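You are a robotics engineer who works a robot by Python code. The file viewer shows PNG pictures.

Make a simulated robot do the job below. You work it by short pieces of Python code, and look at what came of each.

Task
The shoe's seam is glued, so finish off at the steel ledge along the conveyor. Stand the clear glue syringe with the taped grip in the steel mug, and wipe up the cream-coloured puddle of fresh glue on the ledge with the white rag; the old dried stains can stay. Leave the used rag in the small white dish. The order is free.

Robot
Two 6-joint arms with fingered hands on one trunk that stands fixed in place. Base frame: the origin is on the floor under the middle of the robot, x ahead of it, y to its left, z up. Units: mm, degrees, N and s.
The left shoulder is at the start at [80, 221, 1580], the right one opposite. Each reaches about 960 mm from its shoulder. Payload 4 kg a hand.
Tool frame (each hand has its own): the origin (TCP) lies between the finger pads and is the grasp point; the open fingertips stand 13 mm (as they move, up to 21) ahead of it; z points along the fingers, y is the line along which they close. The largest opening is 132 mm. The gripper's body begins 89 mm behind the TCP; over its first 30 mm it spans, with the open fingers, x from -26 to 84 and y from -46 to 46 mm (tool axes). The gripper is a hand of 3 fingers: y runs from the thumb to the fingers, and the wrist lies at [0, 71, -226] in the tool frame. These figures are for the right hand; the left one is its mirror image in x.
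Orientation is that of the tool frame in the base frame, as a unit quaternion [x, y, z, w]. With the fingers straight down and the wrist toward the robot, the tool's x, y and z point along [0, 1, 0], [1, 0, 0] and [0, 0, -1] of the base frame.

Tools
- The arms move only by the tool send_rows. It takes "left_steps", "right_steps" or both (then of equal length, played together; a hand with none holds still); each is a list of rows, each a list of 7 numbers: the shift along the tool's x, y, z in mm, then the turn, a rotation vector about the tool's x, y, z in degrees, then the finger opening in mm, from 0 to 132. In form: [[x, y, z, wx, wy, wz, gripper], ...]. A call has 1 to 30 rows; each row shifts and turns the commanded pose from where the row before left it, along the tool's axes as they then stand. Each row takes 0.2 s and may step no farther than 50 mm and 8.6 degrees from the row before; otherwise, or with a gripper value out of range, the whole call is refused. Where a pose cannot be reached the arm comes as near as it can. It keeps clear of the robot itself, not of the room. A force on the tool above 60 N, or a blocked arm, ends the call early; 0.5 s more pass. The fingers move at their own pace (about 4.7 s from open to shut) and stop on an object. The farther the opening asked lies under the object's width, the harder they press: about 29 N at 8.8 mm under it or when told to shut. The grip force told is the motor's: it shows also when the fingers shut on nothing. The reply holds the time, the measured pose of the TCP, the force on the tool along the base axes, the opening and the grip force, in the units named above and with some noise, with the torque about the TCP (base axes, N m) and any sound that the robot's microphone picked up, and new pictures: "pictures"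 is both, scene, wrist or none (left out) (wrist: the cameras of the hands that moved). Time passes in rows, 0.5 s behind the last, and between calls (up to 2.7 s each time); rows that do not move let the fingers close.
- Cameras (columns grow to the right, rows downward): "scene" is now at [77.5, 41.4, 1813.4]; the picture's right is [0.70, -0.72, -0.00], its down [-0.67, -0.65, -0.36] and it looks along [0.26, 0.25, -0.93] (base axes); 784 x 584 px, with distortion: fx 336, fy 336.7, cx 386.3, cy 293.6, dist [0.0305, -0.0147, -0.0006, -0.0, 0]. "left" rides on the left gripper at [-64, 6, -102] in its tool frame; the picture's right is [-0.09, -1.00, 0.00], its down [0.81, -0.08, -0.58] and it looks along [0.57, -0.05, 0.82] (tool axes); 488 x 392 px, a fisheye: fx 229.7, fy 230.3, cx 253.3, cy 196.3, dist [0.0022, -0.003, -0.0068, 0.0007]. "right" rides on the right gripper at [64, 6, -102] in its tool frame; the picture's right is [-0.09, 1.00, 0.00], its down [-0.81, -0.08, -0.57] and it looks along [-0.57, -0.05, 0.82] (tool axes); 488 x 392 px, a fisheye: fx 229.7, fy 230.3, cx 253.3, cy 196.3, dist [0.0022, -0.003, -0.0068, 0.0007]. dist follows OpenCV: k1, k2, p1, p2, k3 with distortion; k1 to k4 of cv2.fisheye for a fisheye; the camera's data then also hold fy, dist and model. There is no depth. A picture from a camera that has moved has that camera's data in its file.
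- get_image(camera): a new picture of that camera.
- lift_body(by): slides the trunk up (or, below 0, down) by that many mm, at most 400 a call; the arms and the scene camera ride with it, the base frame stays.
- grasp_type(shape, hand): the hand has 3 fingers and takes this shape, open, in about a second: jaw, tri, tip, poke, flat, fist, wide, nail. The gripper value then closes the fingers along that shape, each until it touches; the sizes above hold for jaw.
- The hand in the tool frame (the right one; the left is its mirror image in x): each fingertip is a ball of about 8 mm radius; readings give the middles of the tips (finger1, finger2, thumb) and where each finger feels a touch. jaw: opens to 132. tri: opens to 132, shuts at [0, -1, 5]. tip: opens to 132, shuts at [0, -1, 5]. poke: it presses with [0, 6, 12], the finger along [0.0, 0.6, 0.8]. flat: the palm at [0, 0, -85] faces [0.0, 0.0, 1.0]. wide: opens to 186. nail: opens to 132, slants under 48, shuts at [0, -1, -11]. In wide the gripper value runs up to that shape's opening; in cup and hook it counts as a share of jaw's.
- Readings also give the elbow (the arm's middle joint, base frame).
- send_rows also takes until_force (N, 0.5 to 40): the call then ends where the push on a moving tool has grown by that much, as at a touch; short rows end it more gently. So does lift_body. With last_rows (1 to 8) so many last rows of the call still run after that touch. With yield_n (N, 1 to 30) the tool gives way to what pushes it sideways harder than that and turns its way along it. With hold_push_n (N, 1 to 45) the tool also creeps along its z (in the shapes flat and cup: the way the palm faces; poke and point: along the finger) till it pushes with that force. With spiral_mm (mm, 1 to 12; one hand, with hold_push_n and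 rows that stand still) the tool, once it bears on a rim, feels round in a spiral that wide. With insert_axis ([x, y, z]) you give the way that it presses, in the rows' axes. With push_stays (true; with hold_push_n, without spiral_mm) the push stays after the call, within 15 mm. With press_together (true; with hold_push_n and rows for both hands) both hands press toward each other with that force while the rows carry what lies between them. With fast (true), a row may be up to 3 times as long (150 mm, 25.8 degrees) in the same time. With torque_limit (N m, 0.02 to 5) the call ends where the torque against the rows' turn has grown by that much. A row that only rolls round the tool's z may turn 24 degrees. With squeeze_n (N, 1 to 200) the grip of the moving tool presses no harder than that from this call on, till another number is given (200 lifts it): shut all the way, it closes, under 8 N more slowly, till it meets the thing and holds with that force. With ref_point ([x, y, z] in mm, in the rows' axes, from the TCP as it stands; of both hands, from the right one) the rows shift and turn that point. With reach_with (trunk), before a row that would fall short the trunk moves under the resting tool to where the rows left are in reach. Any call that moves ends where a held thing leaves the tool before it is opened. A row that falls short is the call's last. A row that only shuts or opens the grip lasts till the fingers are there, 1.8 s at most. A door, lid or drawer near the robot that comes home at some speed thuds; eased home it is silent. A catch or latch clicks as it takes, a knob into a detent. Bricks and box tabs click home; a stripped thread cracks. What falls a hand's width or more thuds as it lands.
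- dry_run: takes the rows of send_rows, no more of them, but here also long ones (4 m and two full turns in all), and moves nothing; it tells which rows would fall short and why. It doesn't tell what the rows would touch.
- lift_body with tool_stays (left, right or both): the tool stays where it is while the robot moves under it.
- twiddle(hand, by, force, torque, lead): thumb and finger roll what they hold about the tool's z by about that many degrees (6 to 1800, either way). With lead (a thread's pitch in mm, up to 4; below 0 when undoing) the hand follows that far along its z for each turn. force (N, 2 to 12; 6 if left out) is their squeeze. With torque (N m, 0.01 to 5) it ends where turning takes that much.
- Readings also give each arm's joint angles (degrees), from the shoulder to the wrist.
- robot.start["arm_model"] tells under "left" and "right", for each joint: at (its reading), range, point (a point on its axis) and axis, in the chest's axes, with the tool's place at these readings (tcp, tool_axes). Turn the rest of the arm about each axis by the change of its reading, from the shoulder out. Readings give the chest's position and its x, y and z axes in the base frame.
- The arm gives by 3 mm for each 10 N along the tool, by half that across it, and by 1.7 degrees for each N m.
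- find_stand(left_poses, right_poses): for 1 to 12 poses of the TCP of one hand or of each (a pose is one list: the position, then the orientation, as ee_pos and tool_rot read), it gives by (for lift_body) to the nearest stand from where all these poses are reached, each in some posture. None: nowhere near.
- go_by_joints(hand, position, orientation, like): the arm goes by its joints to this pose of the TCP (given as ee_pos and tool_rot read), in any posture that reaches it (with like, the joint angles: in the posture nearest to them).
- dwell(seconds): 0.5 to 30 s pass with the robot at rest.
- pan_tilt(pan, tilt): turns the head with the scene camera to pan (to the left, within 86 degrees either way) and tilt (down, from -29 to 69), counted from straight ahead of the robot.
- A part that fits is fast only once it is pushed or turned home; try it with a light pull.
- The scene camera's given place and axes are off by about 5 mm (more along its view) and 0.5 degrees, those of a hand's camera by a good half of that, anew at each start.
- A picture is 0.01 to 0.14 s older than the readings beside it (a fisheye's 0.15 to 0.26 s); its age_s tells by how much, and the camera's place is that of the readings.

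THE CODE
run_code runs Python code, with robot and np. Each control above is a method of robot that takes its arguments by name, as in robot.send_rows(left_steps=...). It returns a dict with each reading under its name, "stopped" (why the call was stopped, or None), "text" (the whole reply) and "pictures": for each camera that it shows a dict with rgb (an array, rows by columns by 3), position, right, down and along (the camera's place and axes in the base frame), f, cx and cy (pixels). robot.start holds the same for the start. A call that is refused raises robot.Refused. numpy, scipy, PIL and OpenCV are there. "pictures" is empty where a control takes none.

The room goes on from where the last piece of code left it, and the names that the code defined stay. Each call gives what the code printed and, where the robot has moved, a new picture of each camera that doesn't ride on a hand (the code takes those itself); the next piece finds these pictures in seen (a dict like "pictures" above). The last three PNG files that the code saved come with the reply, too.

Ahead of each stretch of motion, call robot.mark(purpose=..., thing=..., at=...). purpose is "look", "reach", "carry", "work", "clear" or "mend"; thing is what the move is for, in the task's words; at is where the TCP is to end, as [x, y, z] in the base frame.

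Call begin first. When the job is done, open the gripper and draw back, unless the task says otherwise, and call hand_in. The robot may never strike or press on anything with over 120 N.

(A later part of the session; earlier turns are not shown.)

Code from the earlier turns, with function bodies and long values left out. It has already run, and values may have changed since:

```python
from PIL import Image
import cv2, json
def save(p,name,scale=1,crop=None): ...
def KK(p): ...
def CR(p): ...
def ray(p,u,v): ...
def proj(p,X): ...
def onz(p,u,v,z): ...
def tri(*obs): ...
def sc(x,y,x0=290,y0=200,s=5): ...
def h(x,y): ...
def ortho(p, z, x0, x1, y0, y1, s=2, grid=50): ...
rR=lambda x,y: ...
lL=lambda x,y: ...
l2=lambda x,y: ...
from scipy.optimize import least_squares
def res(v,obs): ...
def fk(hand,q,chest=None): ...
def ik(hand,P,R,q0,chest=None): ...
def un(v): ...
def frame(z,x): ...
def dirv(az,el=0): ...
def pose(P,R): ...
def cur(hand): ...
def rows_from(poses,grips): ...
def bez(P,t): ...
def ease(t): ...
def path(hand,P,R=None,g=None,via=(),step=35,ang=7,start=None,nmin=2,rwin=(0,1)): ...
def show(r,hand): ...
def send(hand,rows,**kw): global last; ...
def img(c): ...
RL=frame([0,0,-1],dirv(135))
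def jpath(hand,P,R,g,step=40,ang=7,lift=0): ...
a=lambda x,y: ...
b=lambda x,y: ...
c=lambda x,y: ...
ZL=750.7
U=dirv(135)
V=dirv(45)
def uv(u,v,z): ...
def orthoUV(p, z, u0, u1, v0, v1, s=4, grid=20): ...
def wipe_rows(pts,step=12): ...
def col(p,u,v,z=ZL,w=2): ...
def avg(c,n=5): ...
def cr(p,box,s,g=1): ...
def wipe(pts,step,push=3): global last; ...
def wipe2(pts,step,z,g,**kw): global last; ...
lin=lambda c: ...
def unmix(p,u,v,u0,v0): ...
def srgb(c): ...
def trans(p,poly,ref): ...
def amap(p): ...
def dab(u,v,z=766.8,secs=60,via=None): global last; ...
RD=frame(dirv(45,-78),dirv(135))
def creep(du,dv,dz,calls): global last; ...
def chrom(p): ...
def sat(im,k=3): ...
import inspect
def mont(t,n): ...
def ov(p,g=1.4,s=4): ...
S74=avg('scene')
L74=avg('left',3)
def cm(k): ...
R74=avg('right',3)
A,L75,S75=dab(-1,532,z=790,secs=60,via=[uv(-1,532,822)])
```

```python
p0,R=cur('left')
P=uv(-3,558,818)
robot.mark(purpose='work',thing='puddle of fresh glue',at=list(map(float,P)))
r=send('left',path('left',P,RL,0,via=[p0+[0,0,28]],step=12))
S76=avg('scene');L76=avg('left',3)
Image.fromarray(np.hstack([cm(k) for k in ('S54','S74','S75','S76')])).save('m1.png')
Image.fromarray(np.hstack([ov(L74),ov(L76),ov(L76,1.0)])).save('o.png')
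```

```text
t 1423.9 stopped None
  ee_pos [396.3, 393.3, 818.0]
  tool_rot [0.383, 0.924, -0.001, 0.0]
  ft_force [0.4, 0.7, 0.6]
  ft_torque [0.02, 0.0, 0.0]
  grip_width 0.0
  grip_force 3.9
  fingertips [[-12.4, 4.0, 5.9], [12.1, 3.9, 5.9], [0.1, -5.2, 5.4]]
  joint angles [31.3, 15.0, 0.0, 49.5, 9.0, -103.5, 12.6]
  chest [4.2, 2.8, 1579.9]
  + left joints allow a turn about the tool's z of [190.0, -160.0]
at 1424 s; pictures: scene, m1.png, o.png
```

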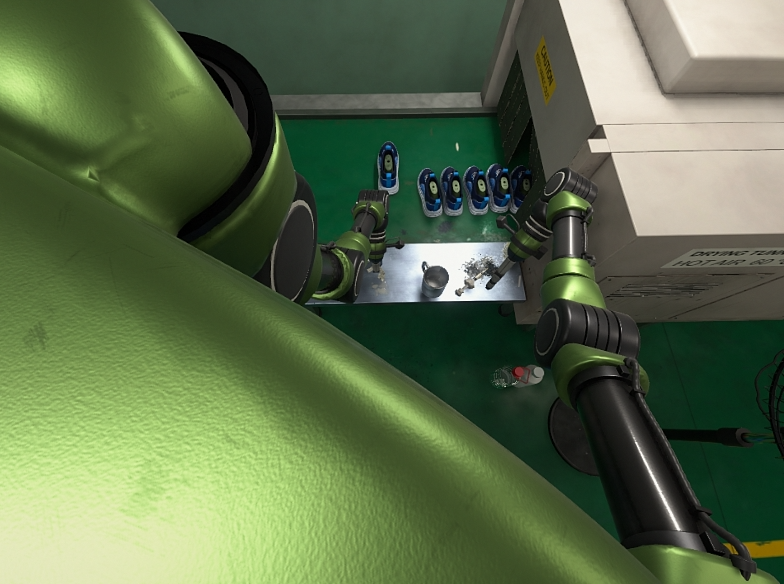

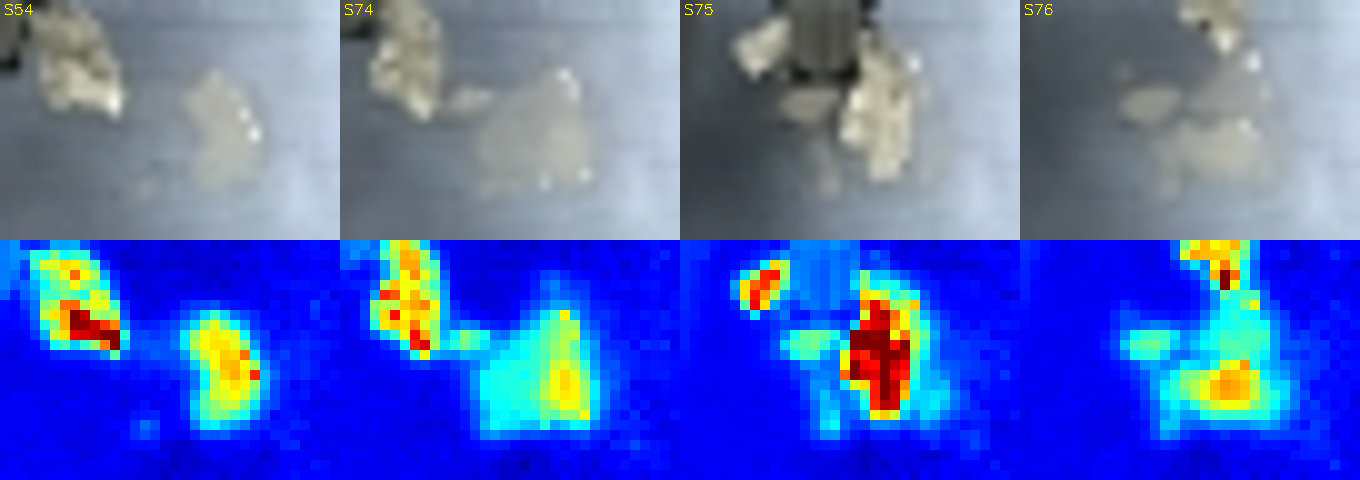

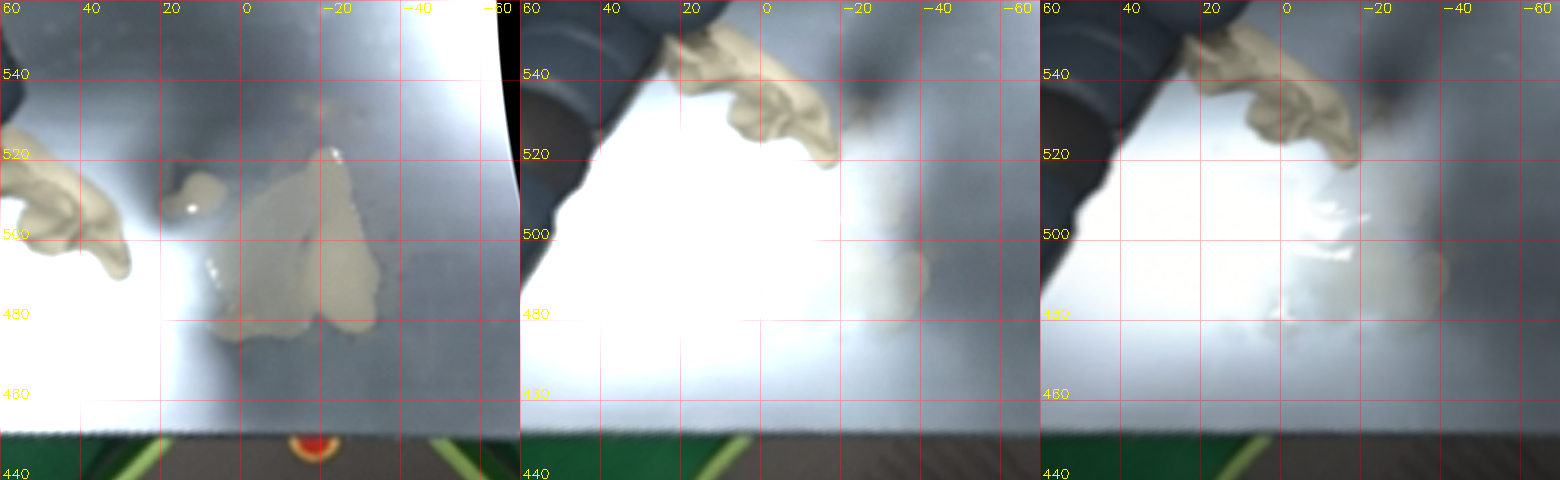

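```python
def tot(k,maskf=None):
    c_=chrom(globals()[k]).copy()
    bg=np.median(np.r_[c_[21:24,8:30].ravel(),c_[4:20,30:33].ravel()]);c_=c_-bg
    yy,xx=np.mgrid[:24,:34]
    if maskf is not None:c_[maskf(xx,yy)]=0
    c_=np.clip(c_,0,None);c_[c_<.008]=0
    return [round(float(v),3) for v in (c_.sum(),(c_**1.5).sum(),(c_**2).sum(),(c_**3).sum()*10,(c_>.025).sum())]
print('S0',tot('S0'))
print('S19',tot('S19',lambda x,y:x<11))
print('S42',tot('S42',lambda x,y:x<13))
print('S47',tot('S47'))
print('S54',tot('S54',lambda x,y:(x<13)&(y<14)))
print('S55',tot('S55',lambda x,y:(x<18)))
print('S71',tot('S71'))
print('S74',tot('S74',lambda x,y:(x<11)&(y<14)))
print('S76',tot('S76',lambda x,y:(y<5)))
```

```text
S0 [27.322, 9.97, 3.766, 5.628, 219.0]
S19 [11.788, 3.029, 0.801, 0.584, 164.0]
S42 [7.398, 1.747, 0.438, 0.309, 113.0]
S47 [6.087, 1.387, 0.335, 0.216, 88.0]
S54 [5.824, 1.371, 0.348, 0.255, 80.0]
S55 [4.506, 0.909, 0.191, 0.09, 84.0]
S71 [9.028, 1.968, 0.447, 0.248, 150.0]
S74 [8.029, 1.728, 0.393, 0.228, 137.0]
S76 [8.598, 1.873, 0.435, 0.27, 146.0]
at 1424 s; pictures: none, as the robot has not moved
```

```python
A,L77,S77=dab(7,529,z=767.5,secs=60,via=[uv(7,529,822)])
Image.fromarray(np.hstack([ov(A),ov(L77),ov(S77,1.3)])).save('o.png')
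```

```text
t 1425.6 stopped None
  ee_pos [369.4, 379.7, 769.7]
  tool_rot [0.383, 0.924, -0.001, 0.0]
  ft_force [0.0, -0.5, -0.4]
  ft_torque [0.01, 0.01, 0.0]
  grip_width 0.0
  grip_force 4.1
  fingertips [[-12.4, 4.0, 5.9], [12.1, 3.9, 5.9], [0.1, -5.2, 5.4]]
  joint angles [31.5, 16.7, 0.0, 36.5, 8.6, -92.4, 10.7]
  chest [4.6, 3.1, 1579.9]
  + left joints allow a turn about the tool's z of [180.0, -150.0]
at 1486 s; pictures: scene, o.png
```

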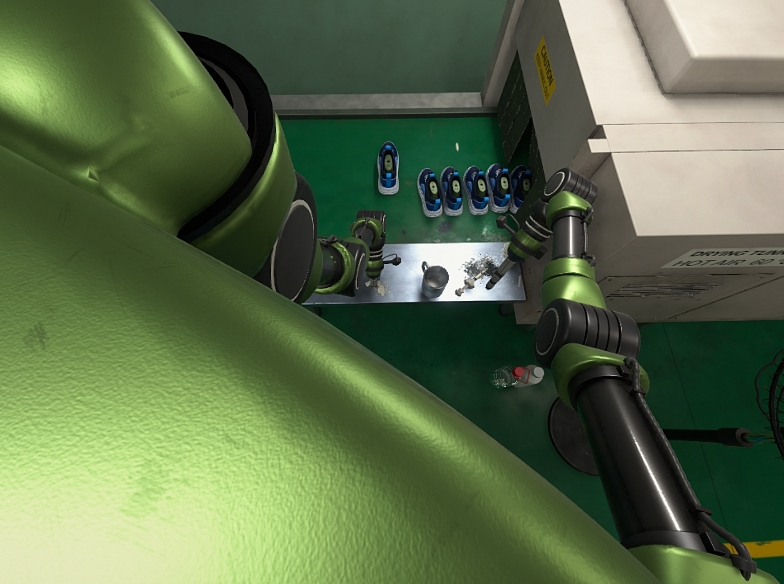

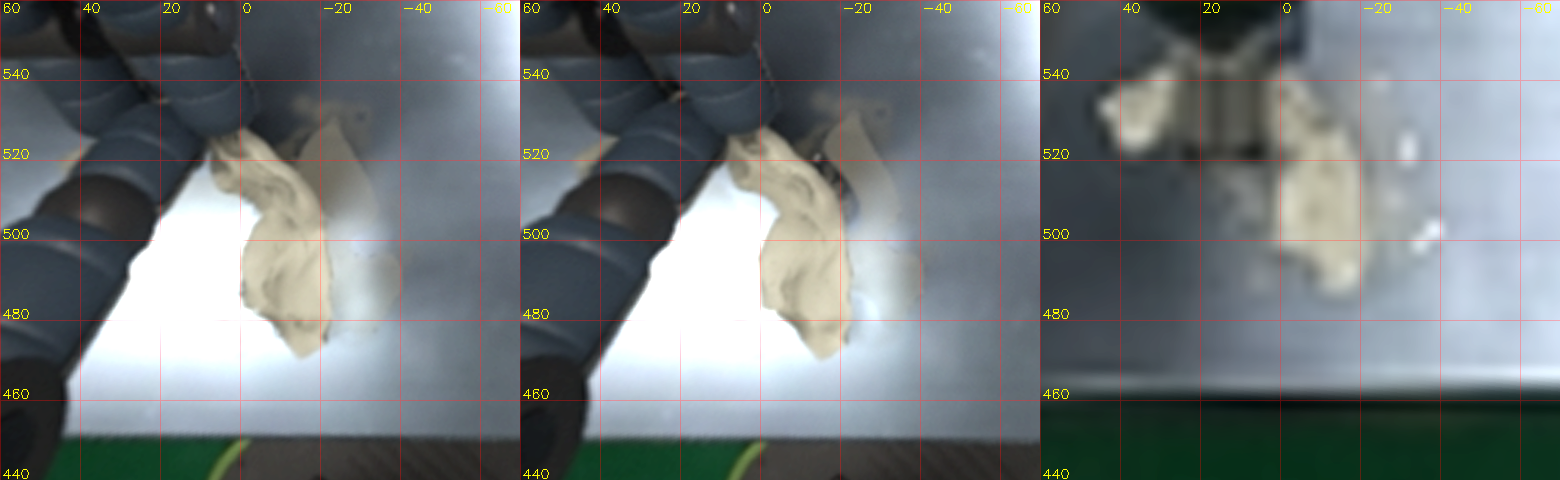

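```python
robot.mark(purpose='work',thing='puddle of fresh glue',at=list(map(float,uv(-8,532,797))))
# tool x = +U, tool y = +V, tool z = down
seq=[[-.1,0,.1]]*20+[[-.1,.1,0]]*40+[[-.1,0,0]]*60
for i in range(0,len(seq),30): last=robot.send_rows(left_steps=[s_+[0,0,0,0] for s_ in seq[i:i+30]])
last=robot.dwell(seconds=20);print(cur('left')[0]@U,cur('left')[0]@V,cur('left')[0][2],last['left_mean force'])
L78=avg('left',2)
seq=[[-.1,0,-.1]]*30+[[0,0,-.1]]*60+[[0,0,-.2]]*90
for i in range(0,len(seq),30): last=robot.send_rows(left_steps=[s_+[0,0,0,0] for s_ in seq[i:i+30]])
print(cur('left')[0]@U,cur('left')[0]@V,cur('left')[0][2])
L79=avg('left',2);S79=avg('scene')
Image.fromarray(np.hstack([ov(L78),ov(L79),ov(S79,1.3)])).save('o.png')
```

```text
-5.727564927611019 532.522116911589 766.3 [-0.02, -0.01, 0.06]
-10.040916292848928 533.7241984396061 792.3
at 1568 s; pictures: scene, o.png
```

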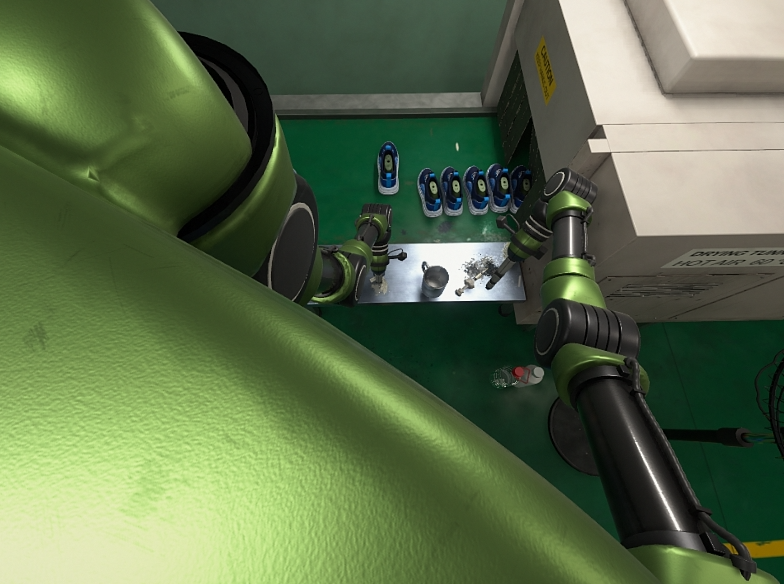

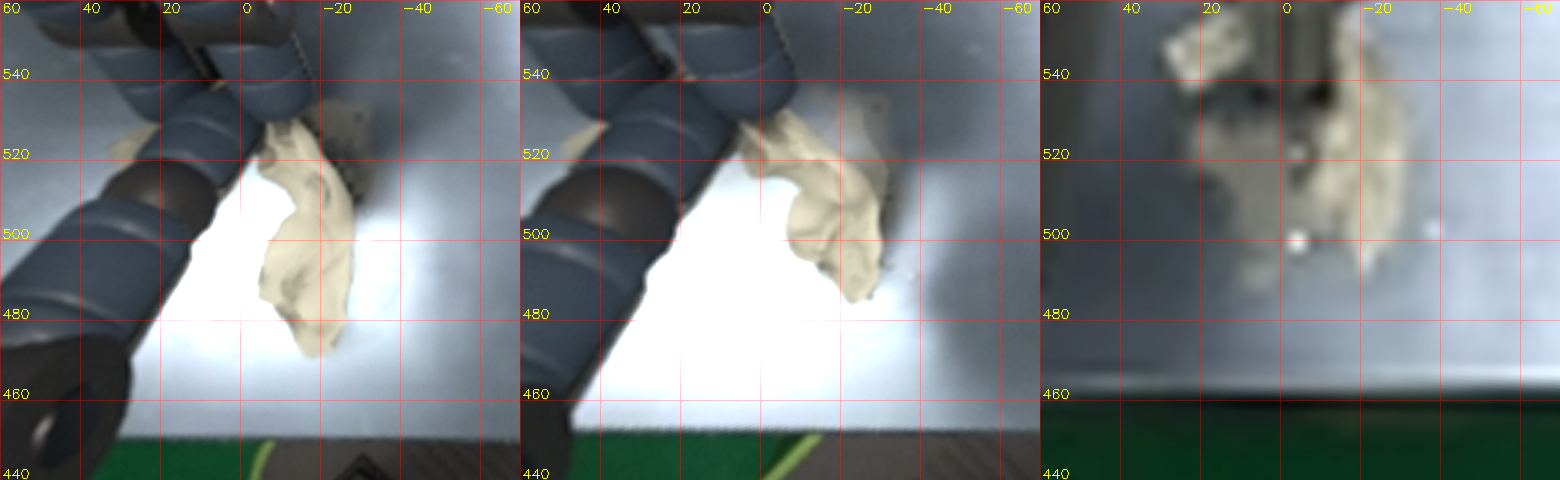

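```python
p0,R=cur('left')
P=uv(51,643,830)
rows=path('left',P,RD,0,via=[p0+[0,0,95],uv(15,570,880),uv(51,643,880)],step=28,rwin=(.15,.9))
print(len(rows));print(robot.dry_run(left_steps=rows)['text'])
ts=np.linspace(0,1,15)
for t in ts:
    q=bez([p0,p0+[0,0,95],uv(15,570,880),uv(51,643,880),P],t);tip=np.array([q@U-18,q@V-36,q[2]-47])
    print(np.round([q@U,q@V,q[2]]),np.round(tip),round(np.hypot(tip[0]-53,tip[1]-628)))
for z in (830,803,795):print(ik('left',uv(50,644,z),RD,last['left_joint angles'],last['chest position']))
```

```text
9
every row is in reach
left fingertips at the last pose, as now bent (base frame): [[430.0, 487.0, 826.0], [412.0, 503.0, 826.0], [414.0, 488.0, 825.0]]
[-10. 534. 792.] [-28. 498. 745.] 153
[ -9. 535. 816.] [-27. 499. 769.] 152
[ -7. 538. 835.] [-25. 502. 788.] 148
[ -4. 544. 850.] [-22. 508. 803.] 142
[  1. 551. 860.] [-17. 515. 813.] 133
[  6. 560. 867.] [-12. 524. 820.] 123
[ 12. 570. 871.] [ -6. 534. 824.] 111
[ 18. 581. 873.] [  0. 545. 826.] 98
[ 25. 593. 873.] [  7. 557. 826.] 84
[ 31. 605. 871.] [ 13. 569. 824.] 71
[ 38. 617. 867.] [ 20. 581. 820.] 58
[ 43. 627. 861.] [ 25. 591. 814.] 47
[ 47. 635. 853.] [ 29. 599. 806.] 37
[ 50. 641. 843.] [ 32. 605. 796.] 31
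[ 51. 643. 830.] [ 33. 607. 783.] 29
(array([ 38.5,  19.1,   0. ,  47. ,   3.1, -94. ,   6. ]), np.float64(1.4434501853730022e-13))
(array([ 38.5,  24. ,   0. ,  33.7,   3.1, -85.6,   5.5]), np.float64(6.8140172516539655e-12))
(array([ 38.5,  26.5,   0. ,  27.6,   3.1, -82. ,   5.3]), np.float64(2.155321784007932e-13))
at 1568 s; pictures: scene
```

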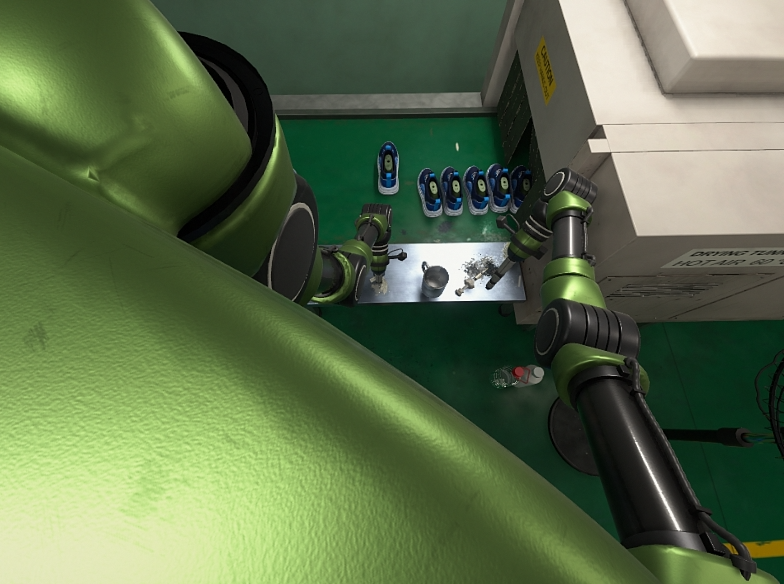

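```python
rows=path('left',P,RD,0,via=[p0+[0,0,95],uv(15,570,880),uv(51,643,880)],step=22,rwin=(.15,.9))
robot.mark(purpose='carry',thing='used white rag',at=list(map(float,uv(50,644,803))))
r=send('left',rows)
S80=avg('scene');L80=avg('left',3)
save(L80,'l.png',2)
Image.fromarray(cr(S80,(335,230,405,305),12,1.2)).save('c.png')
Image.fromarray(np.hstack([cm(k) for k in ('S0','S54','S71','S80')])).save('m1.png');print(tot('S80'))
```

```text
t 1570.4 stopped None
  ee_pos [415.5, 489.9, 831.5]
  tool_rot [0.379, 0.919, 0.095, 0.041]
  ft_force [0.3, 0.3, -0.8]
  ft_torque [-0.02, 0.02, 0.01]
  grip_width 0.0
  grip_force 4.4
  fingertips [[-12.0, 3.6, 5.9], [12.1, 3.9, 5.9], [0.1, -5.2, 5.4]]
  joint angles [39.2, 17.2, 0.0, 50.8, 2.9, -95.8, 5.4]
  chest [4.4, 3.3, 1579.9]
  + left joints allow a turn about the tool's z of [170.0, -160.0]
[9.257, 2.067, 0.494, 0.328, 155.0]
at 1570 s; pictures: scene, l.png, c.png, m1.png
```

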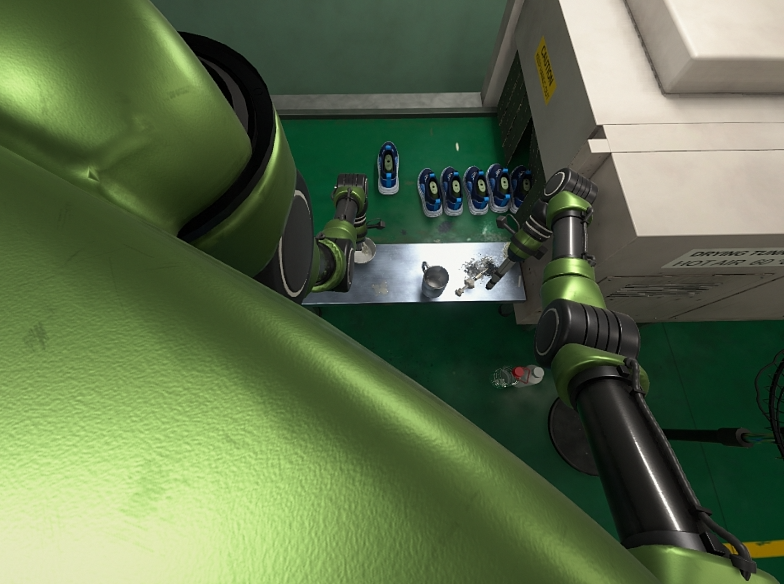

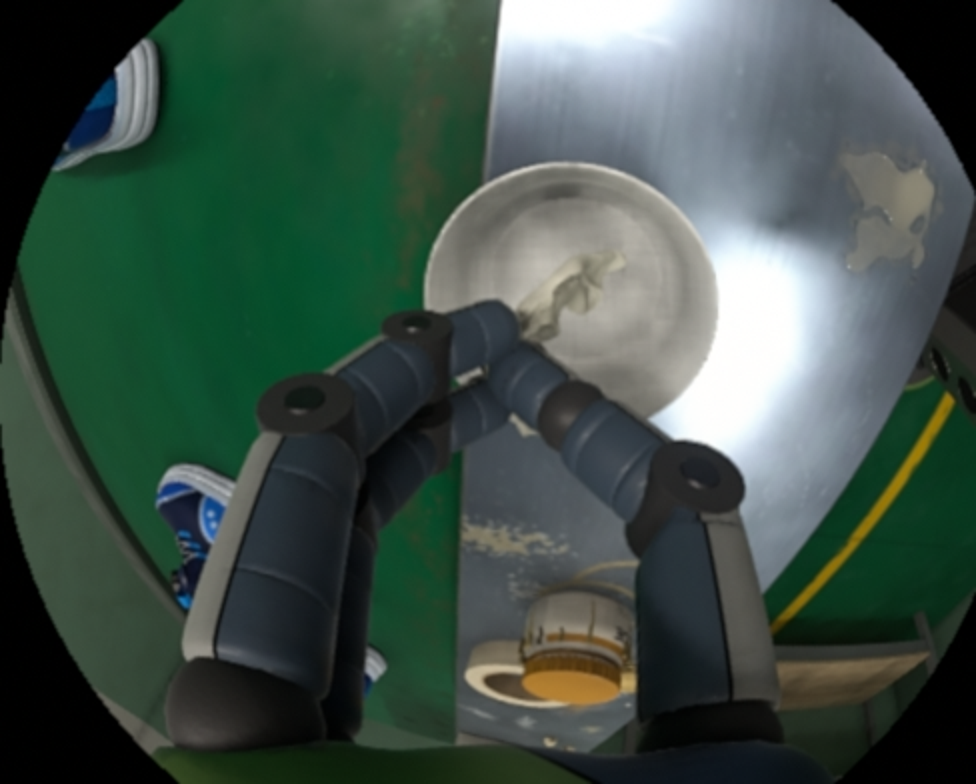

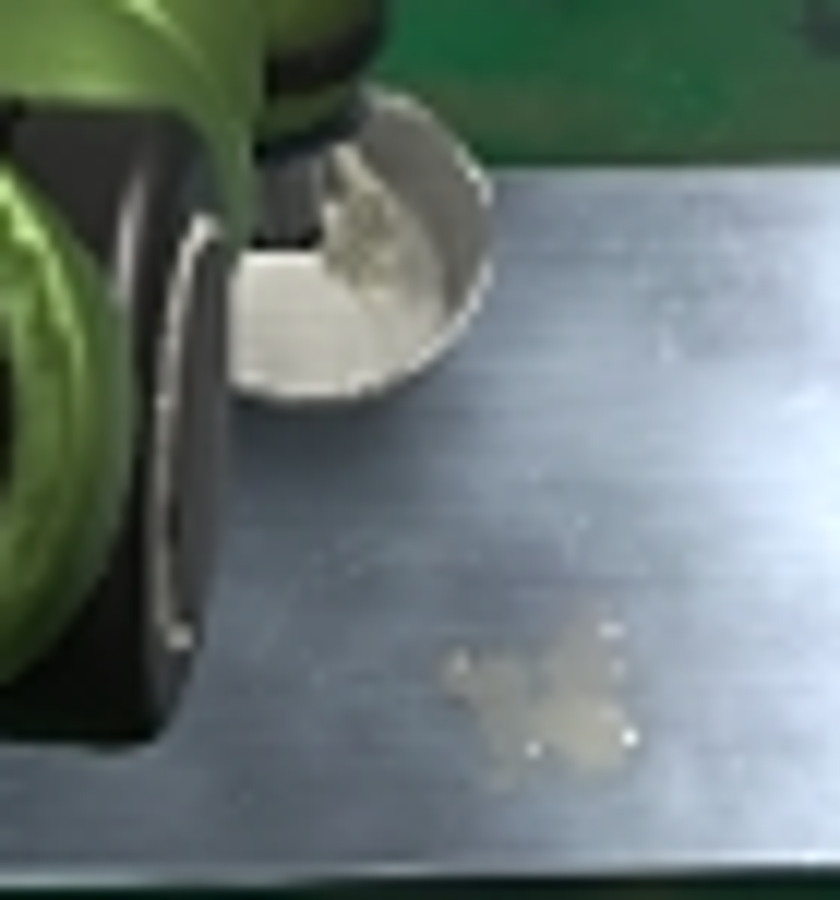

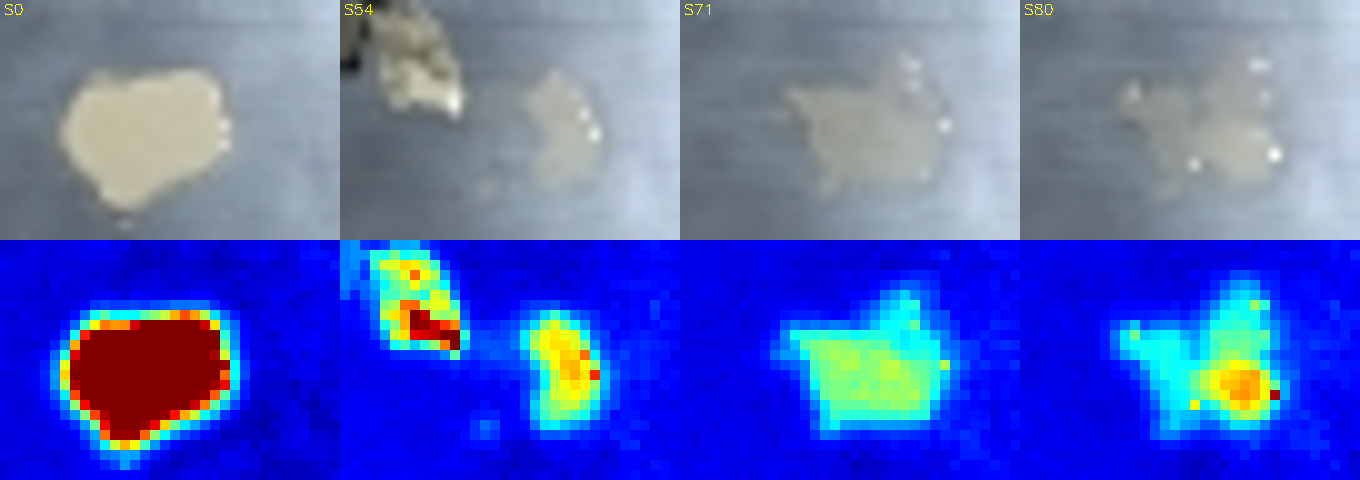

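```python
pts=[(426,280),(445,220),(500,176),(565,162),(640,180),(695,232),(718,300),(706,360),(665,408)]
Q=np.array([onz(L80,x/2-.25,y/2-.25,795) for x,y in pts]);Q=np.c_[Q@U,Q@V]
f_=least_squares(lambda v:np.hypot(Q[:,0]-v[0],Q[:,1]-v[1])-v[2],[53,628,50]);print(f_.x,np.round(f_.fun,1))
p0,R=cur('left');print(p0@U,p0@V)
print([ (round((p0+R@np.array(t))@U,1),round((p0+R@np.array(t))@V,1),round((p0+R@np.array(t))[2],1)) for t in last['left_fingertips']])
for z in (775,785,795):q=onz(L80,626/2,260/2,z);print(z,q@U,q@V)
for z in (795,805,815):q=onz(L80,528/2,436/2,z);print(z,q@U,q@V)
```

```text
[ 52.1 628.8  49.8] [-0.5  0.6  0.  -0.1  0.1 -0.3 -0.   0.2  0. ]
52.60874452027916 640.2144796863001
[(np.float64(40.6), np.float64(645.0), np.float64(826.5)), (np.float64(64.7), np.float64(645.2), np.float64(826.5)), (np.float64(52.7), np.float64(636.2), np.float64(825.1))]
775 35.66866136214648 611.7943849967717
785 32.78841072226022 612.6851561189873
795 29.908160082373914 613.5759272412027
795 105.75108293275515 635.3606951842412
805 97.40270519478801 634.6808269450264
815 89.05432745682091 634.0009587058115
at 1570 s; pictures: none, as the robot has not moved
```

```python
P=uv(46,641,798)
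robot.mark(purpose='carry',thing='used white rag',at=list(map(float,P)))
r=send('left',path('left',P,RD,0,via=[uv(46,641,822)],step=9))
L81=avg('left',3)
last=robot.dwell(seconds=30)
L82=avg('left',3)
Image.fromarray(np.hstack([cr(L81,(180,50,400,270),4,1.15),cr(L82,(180,50,400,270),4,1.15)])).save('l.png')
```

```text
t 1572.0 stopped None
  ee_pos [421.9, 486.6, 797.9]
  tool_rot [0.38, 0.919, 0.098, 0.041]
  ft_force [0.6, -0.9, 0.6]
  ft_torque [-0.01, 0.0, 0.01]
  grip_width 0.0
  grip_force 4.0
  fingertips [[-12.0, 3.6, 5.9], [12.1, 3.9, 5.9], [0.1, -5.2, 5.4]]
  joint angles [38.4, 23.1, 0.0, 34.6, 3.2, -85.1, 5.6]
  chest [4.6, 3.4, 1579.9]
  + left joints allow a turn about the tool's z of [170.0, -160.0]
at 1602 s; pictures: scene, l.png
```

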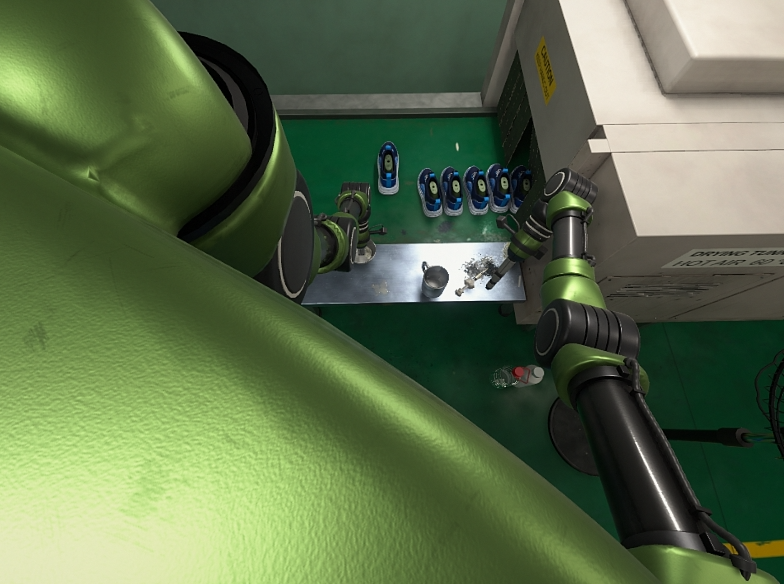

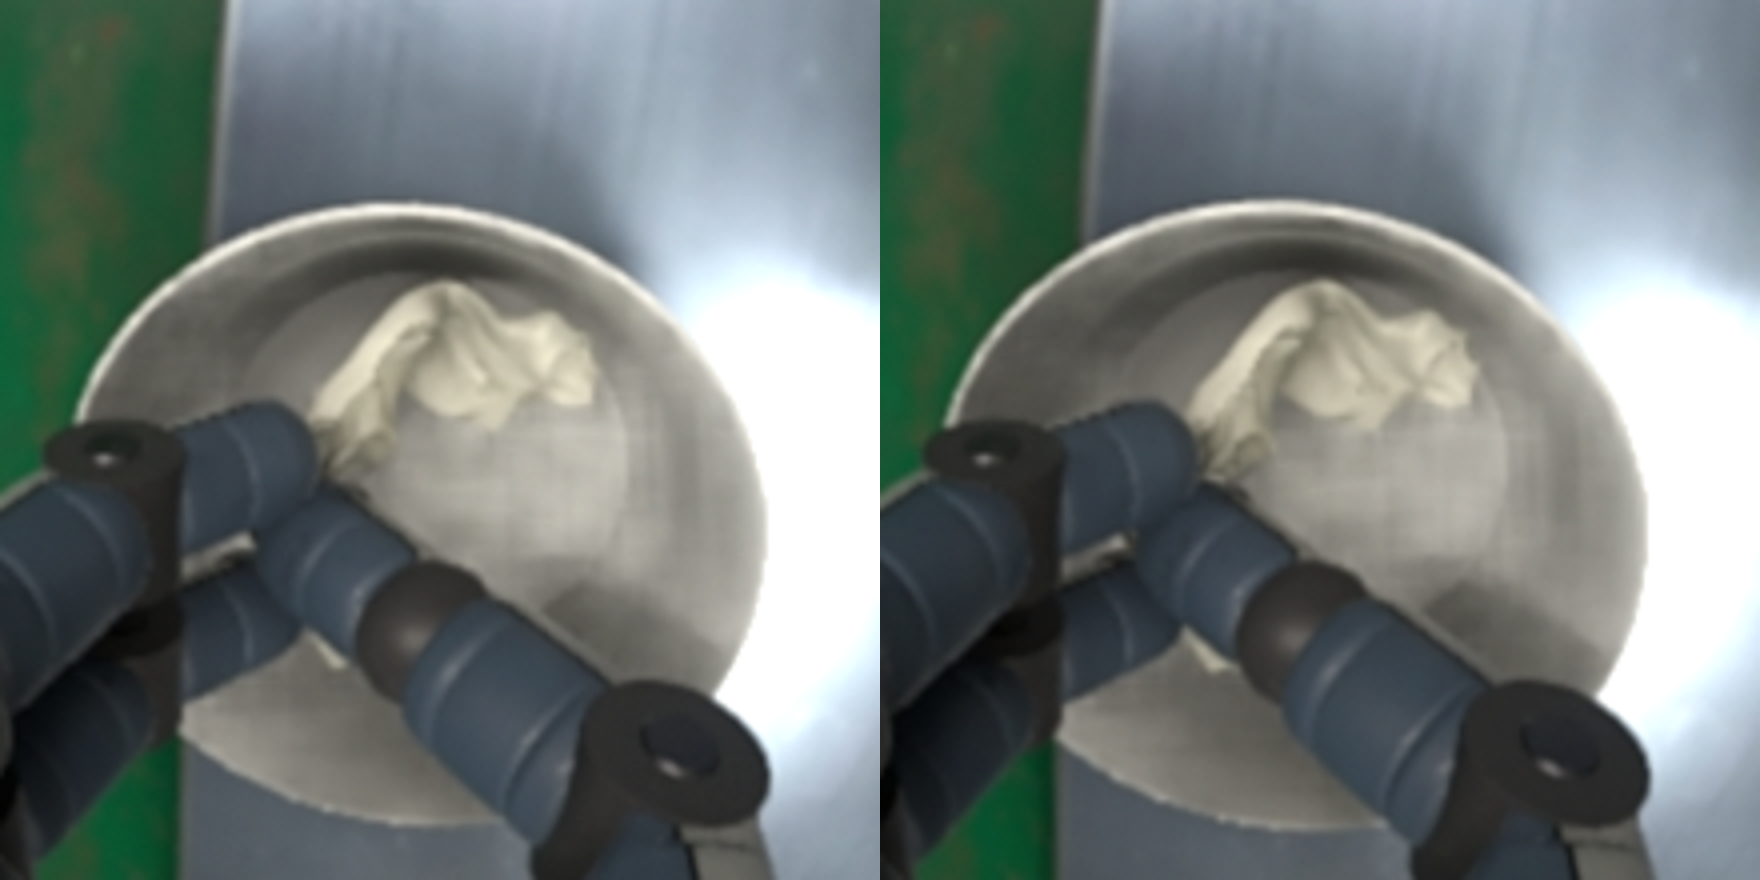

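```python
last=robot.dwell(seconds=30);last=robot.dwell(seconds=30)
L83=avg('left',5);S83=avg('scene',8)
from scipy.ndimage import median_filter
def tot2(k,maskf=None):
    c_=median_filter(chrom(globals()[k]),footprint=[[0,1,0],[1,1,1],[0,1,0]])
    bg=np.median(np.r_[c_[21:24,8:30].ravel(),c_[4:20,30:33].ravel()]);c_=c_-bg
    yy,xx=np.mgrid[:24,:34]
    if maskf is not None:c_[maskf(xx,yy)]=0
    c_=np.clip(c_,0,None);c_[c_<.012]=0
    return [round(float(v),3) for v in (bg,c_.sum(),(c_**2).sum(),(c_**3).sum()*10,(c_>.025).sum())]
for k,m in (('S0',None),('S19',lambda x,y:x<11),('S42',lambda x,y:x<13),('S47',None),('S54',lambda x,y:(x<13)&(y<14)),('S70',None),('S71',None),('S74',lambda x,y:(x<11)&(y<14)),('S76',lambda x,y:y<5),('S80',None),('S83',None)):print(k,tot2(k,m))
Image.fromarray(np.hstack([cr(L81,(230,90,360,200),6,1.15),cr(L83,(230,90,360,200),6,1.15)])).save('l.png')
Image.fromarray(np.hstack([cm(k) for k in ('S47','S74','S80','S83')])).save('m1.png')
```

```text
S0 [-0.005, 26.987, 3.727, 5.556, 217.0]
S19 [-0.002, 11.517, 0.791, 0.575, 164.0]
S42 [-0.002, 7.016, 0.415, 0.285, 113.0]
S47 [-0.002, 5.647, 0.319, 0.204, 88.0]
S54 [-0.002, 5.321, 0.322, 0.226, 80.0]
S70 [-0.002, 8.558, 0.432, 0.238, 151.0]
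S71 [-0.002, 8.652, 0.436, 0.242, 149.0]
S74 [-0.001, 7.504, 0.368, 0.207, 136.0]
S76 [-0.001, 8.096, 0.415, 0.253, 142.0]
S80 [-0.002, 8.665, 0.456, 0.285, 152.0]
S83 [-0.002, 8.698, 0.459, 0.286, 152.0]
at 1662 s; pictures: scene, l.png, m1.png
```

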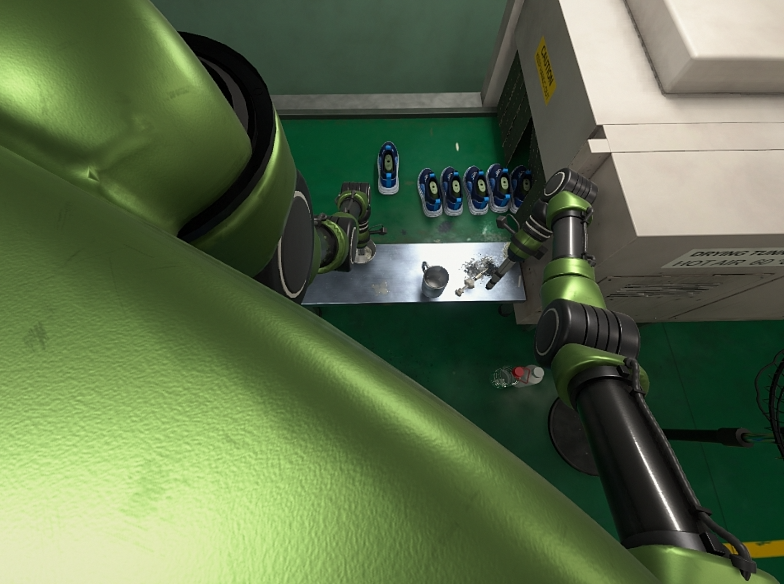

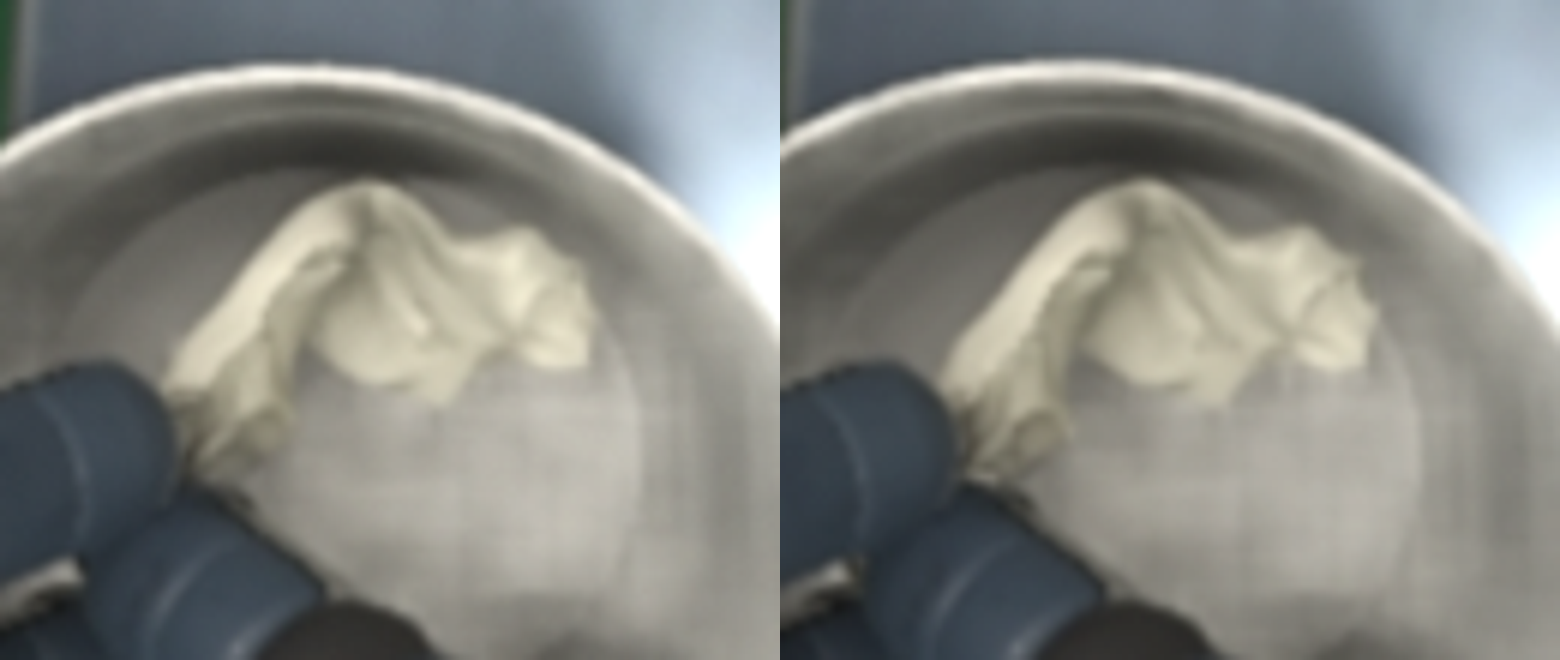

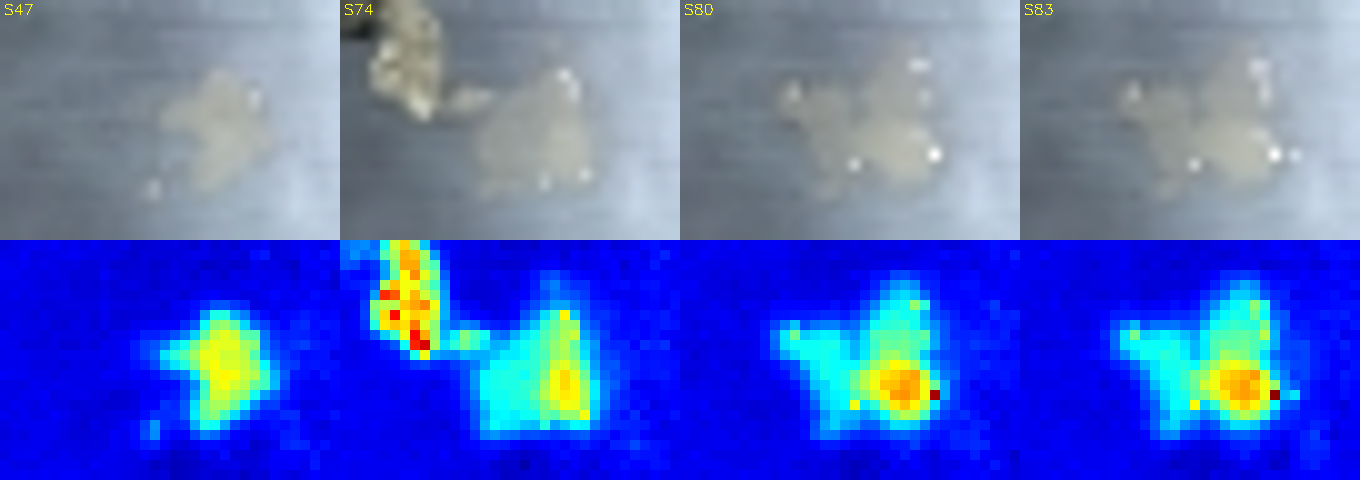

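```python
ks=['L1','L2','L3','L5','L9','L14','L15','L18','L25','L30','L43','L49','L53','L59','L60','L62','L65','L74','L77','L83']
tiles=[]
for k in ks:
    im=cr(globals()[k],(195,105,365,275),2,1.35).copy();cv2.putText(im,k,(3,14),0,.5,(255,255,0),1);tiles.append(im)
Image.fromarray(mont(tiles,5)).save('m1.png')
```

```text
at 1662 s; pictures: m1.png
```

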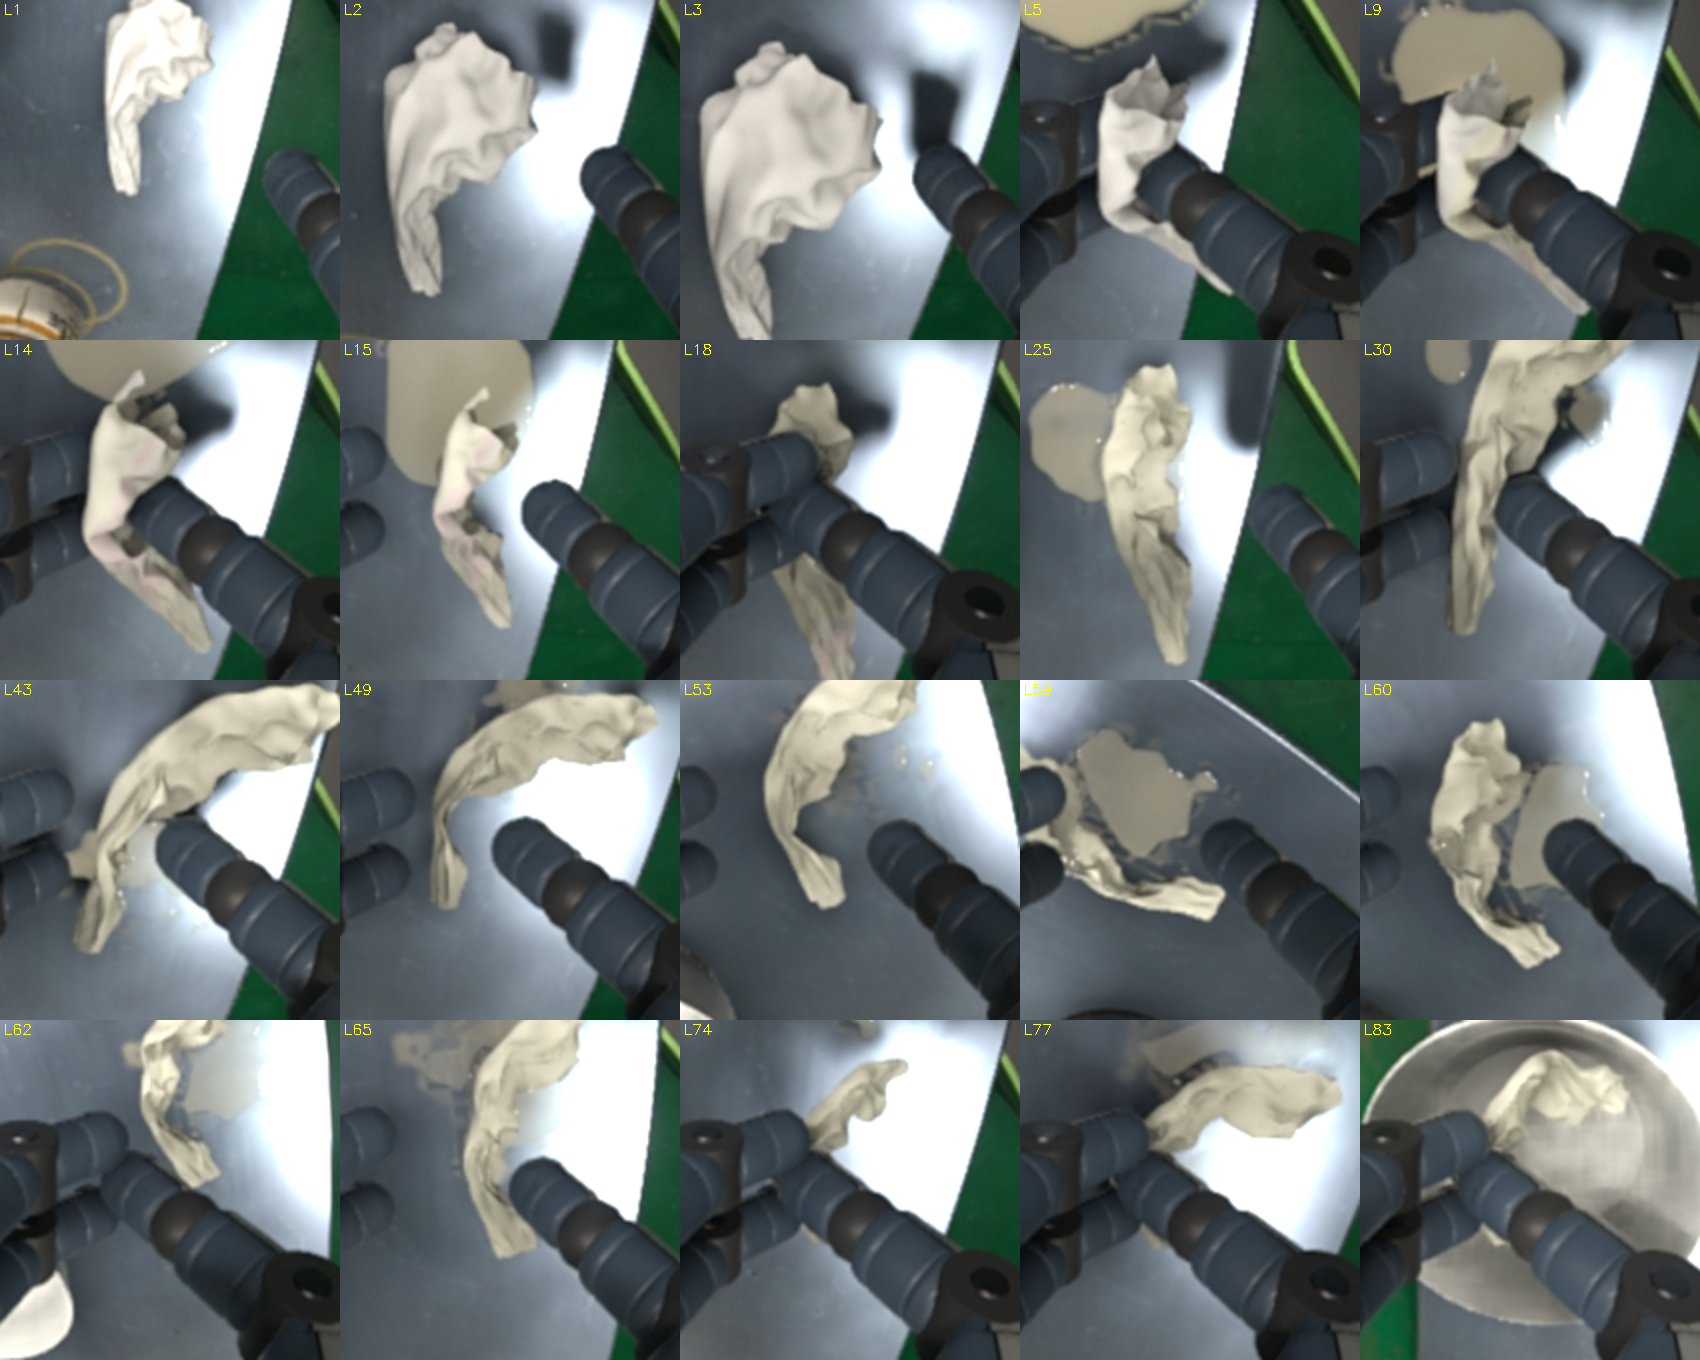

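```python
from scipy.ndimage import binary_erosion,binary_dilation
def transm(k,excl=None,s=1,er=5,deg=4,show_=None):
    p_=globals()[k];o=orthoUV(p_,ZL,-55,55,457,545,s,0);l_=srgb(o)
    ch=(l_[...,0]-.78*l_[...,2])/(l_.mean(2)+1e-3)
    m=ch>.13
    valid=(o.min(2)>15)&(o.max(2)<235)
    yy,xx=np.mgrid[:o.shape[0],:o.shape[1]]
    if excl is not None: valid&=~excl(xx,yy)
    bgm=valid&~binary_dilation(m,iterations=6)&binary_erosion(valid,iterations=2)
    x_=xx/55-1;y_=yy/44-1
    Bm=np.stack([x_**i*y_**j for i in range(deg+1) for j in range(deg+1-i)],-1)
    bg=np.stack([np.exp(Bm@np.linalg.lstsq(Bm[bgm],np.log(l_[bgm][:,c_]),rcond=None)[0]) for c_ in range(3)],-1)
    inn=binary_erosion(m&valid,iterations=er)
    out=[]
    for c_ in range(3):
        f_=least_squares(lambda v:v[0]*bg[inn][:,c_]+v[1]-l_[inn][:,c_],[.2,.2],loss='soft_l1',f_scale=.005).x;out.append(np.round(f_,3).tolist())
    print(k,inn.sum(),'bg range',np.round(np.percentile(bg[inn][:,2],[5,95]),3),'slope,icpt RGB',out,'mean',np.round(l_[inn].mean(0),3),np.round(bg[inn].mean(0),3))
    vis=np.hstack([o,(np.clip(bg,0,1)**(1/2.2)*255).astype(np.uint8),np.dstack([inn*255,bgm*128,m*0]).astype(np.uint8)])
    return cv2.resize(vis,None,fx=2,fy=2)
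vs=[transm('S0',er=8),transm('S1',er=8),transm('L1'),transm('L0'),transm('S19',lambda x,y:x<25,er=8),transm('S71',er=8),transm('L71'),transm('L47',er=4)]
Image.fromarray(mont(vs,2)).save('m1.png')
```

```text
S0 1331 bg range [0.1 0.2] slope,icpt RGB [[0.492, 0.262], [0.399, 0.245], [0.349, 0.168]] mean [0.3 0.3 0.2] [0.1 0.1 0.1]
S1 1305 bg range [0.1 0.2] slope,icpt RGB [[0.341, 0.277], [0.351, 0.251], [0.301, 0.177]] mean [0.3 0.3 0.2] [0.1 0.1 0.1]
L1 1613 bg range [0.1 0.4] slope,icpt RGB [[0.393, 0.289], [0.4, 0.255], [0.408, 0.16]] mean [0.3 0.3 0.2] [0.1 0.2 0.2]
L0 1412 bg range [0.2 0.3] slope,icpt RGB [[0.37, 0.242], [0.387, 0.212], [0.369, 0.141]] mean [0.3 0.3 0.2] [0.2 0.2 0.2]
S19 717 bg range [0.1 0.2] slope,icpt RGB [[0.494, 0.167], [0.43, 0.172], [0.411, 0.141]] mean [0.2 0.2 0.2] [0.1 0.1 0.2]
S71 350 bg range [0.2 0.2] slope,icpt RGB [[0.945, 0.072], [0.961, 0.054], [1.07, 0.004]] mean [0.2 0.2 0.2] [0.1 0.2 0.2]
L71 1116 bg range [0.1 0.2] slope,icpt RGB [[0.128, 0.171], [0.139, 0.161], [0.209, 0.115]] mean [0.2 0.2 0.1] [0.1 0.1 0.2]
L47 600 bg range [0.1 0.2] slope,icpt RGB [[0.152, 0.206], [0.142, 0.194], [0.224, 0.135]] mean [0.2 0.2 0.2] [0.1 0.1 0.1]
at 1662 s; pictures: m1.png
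```

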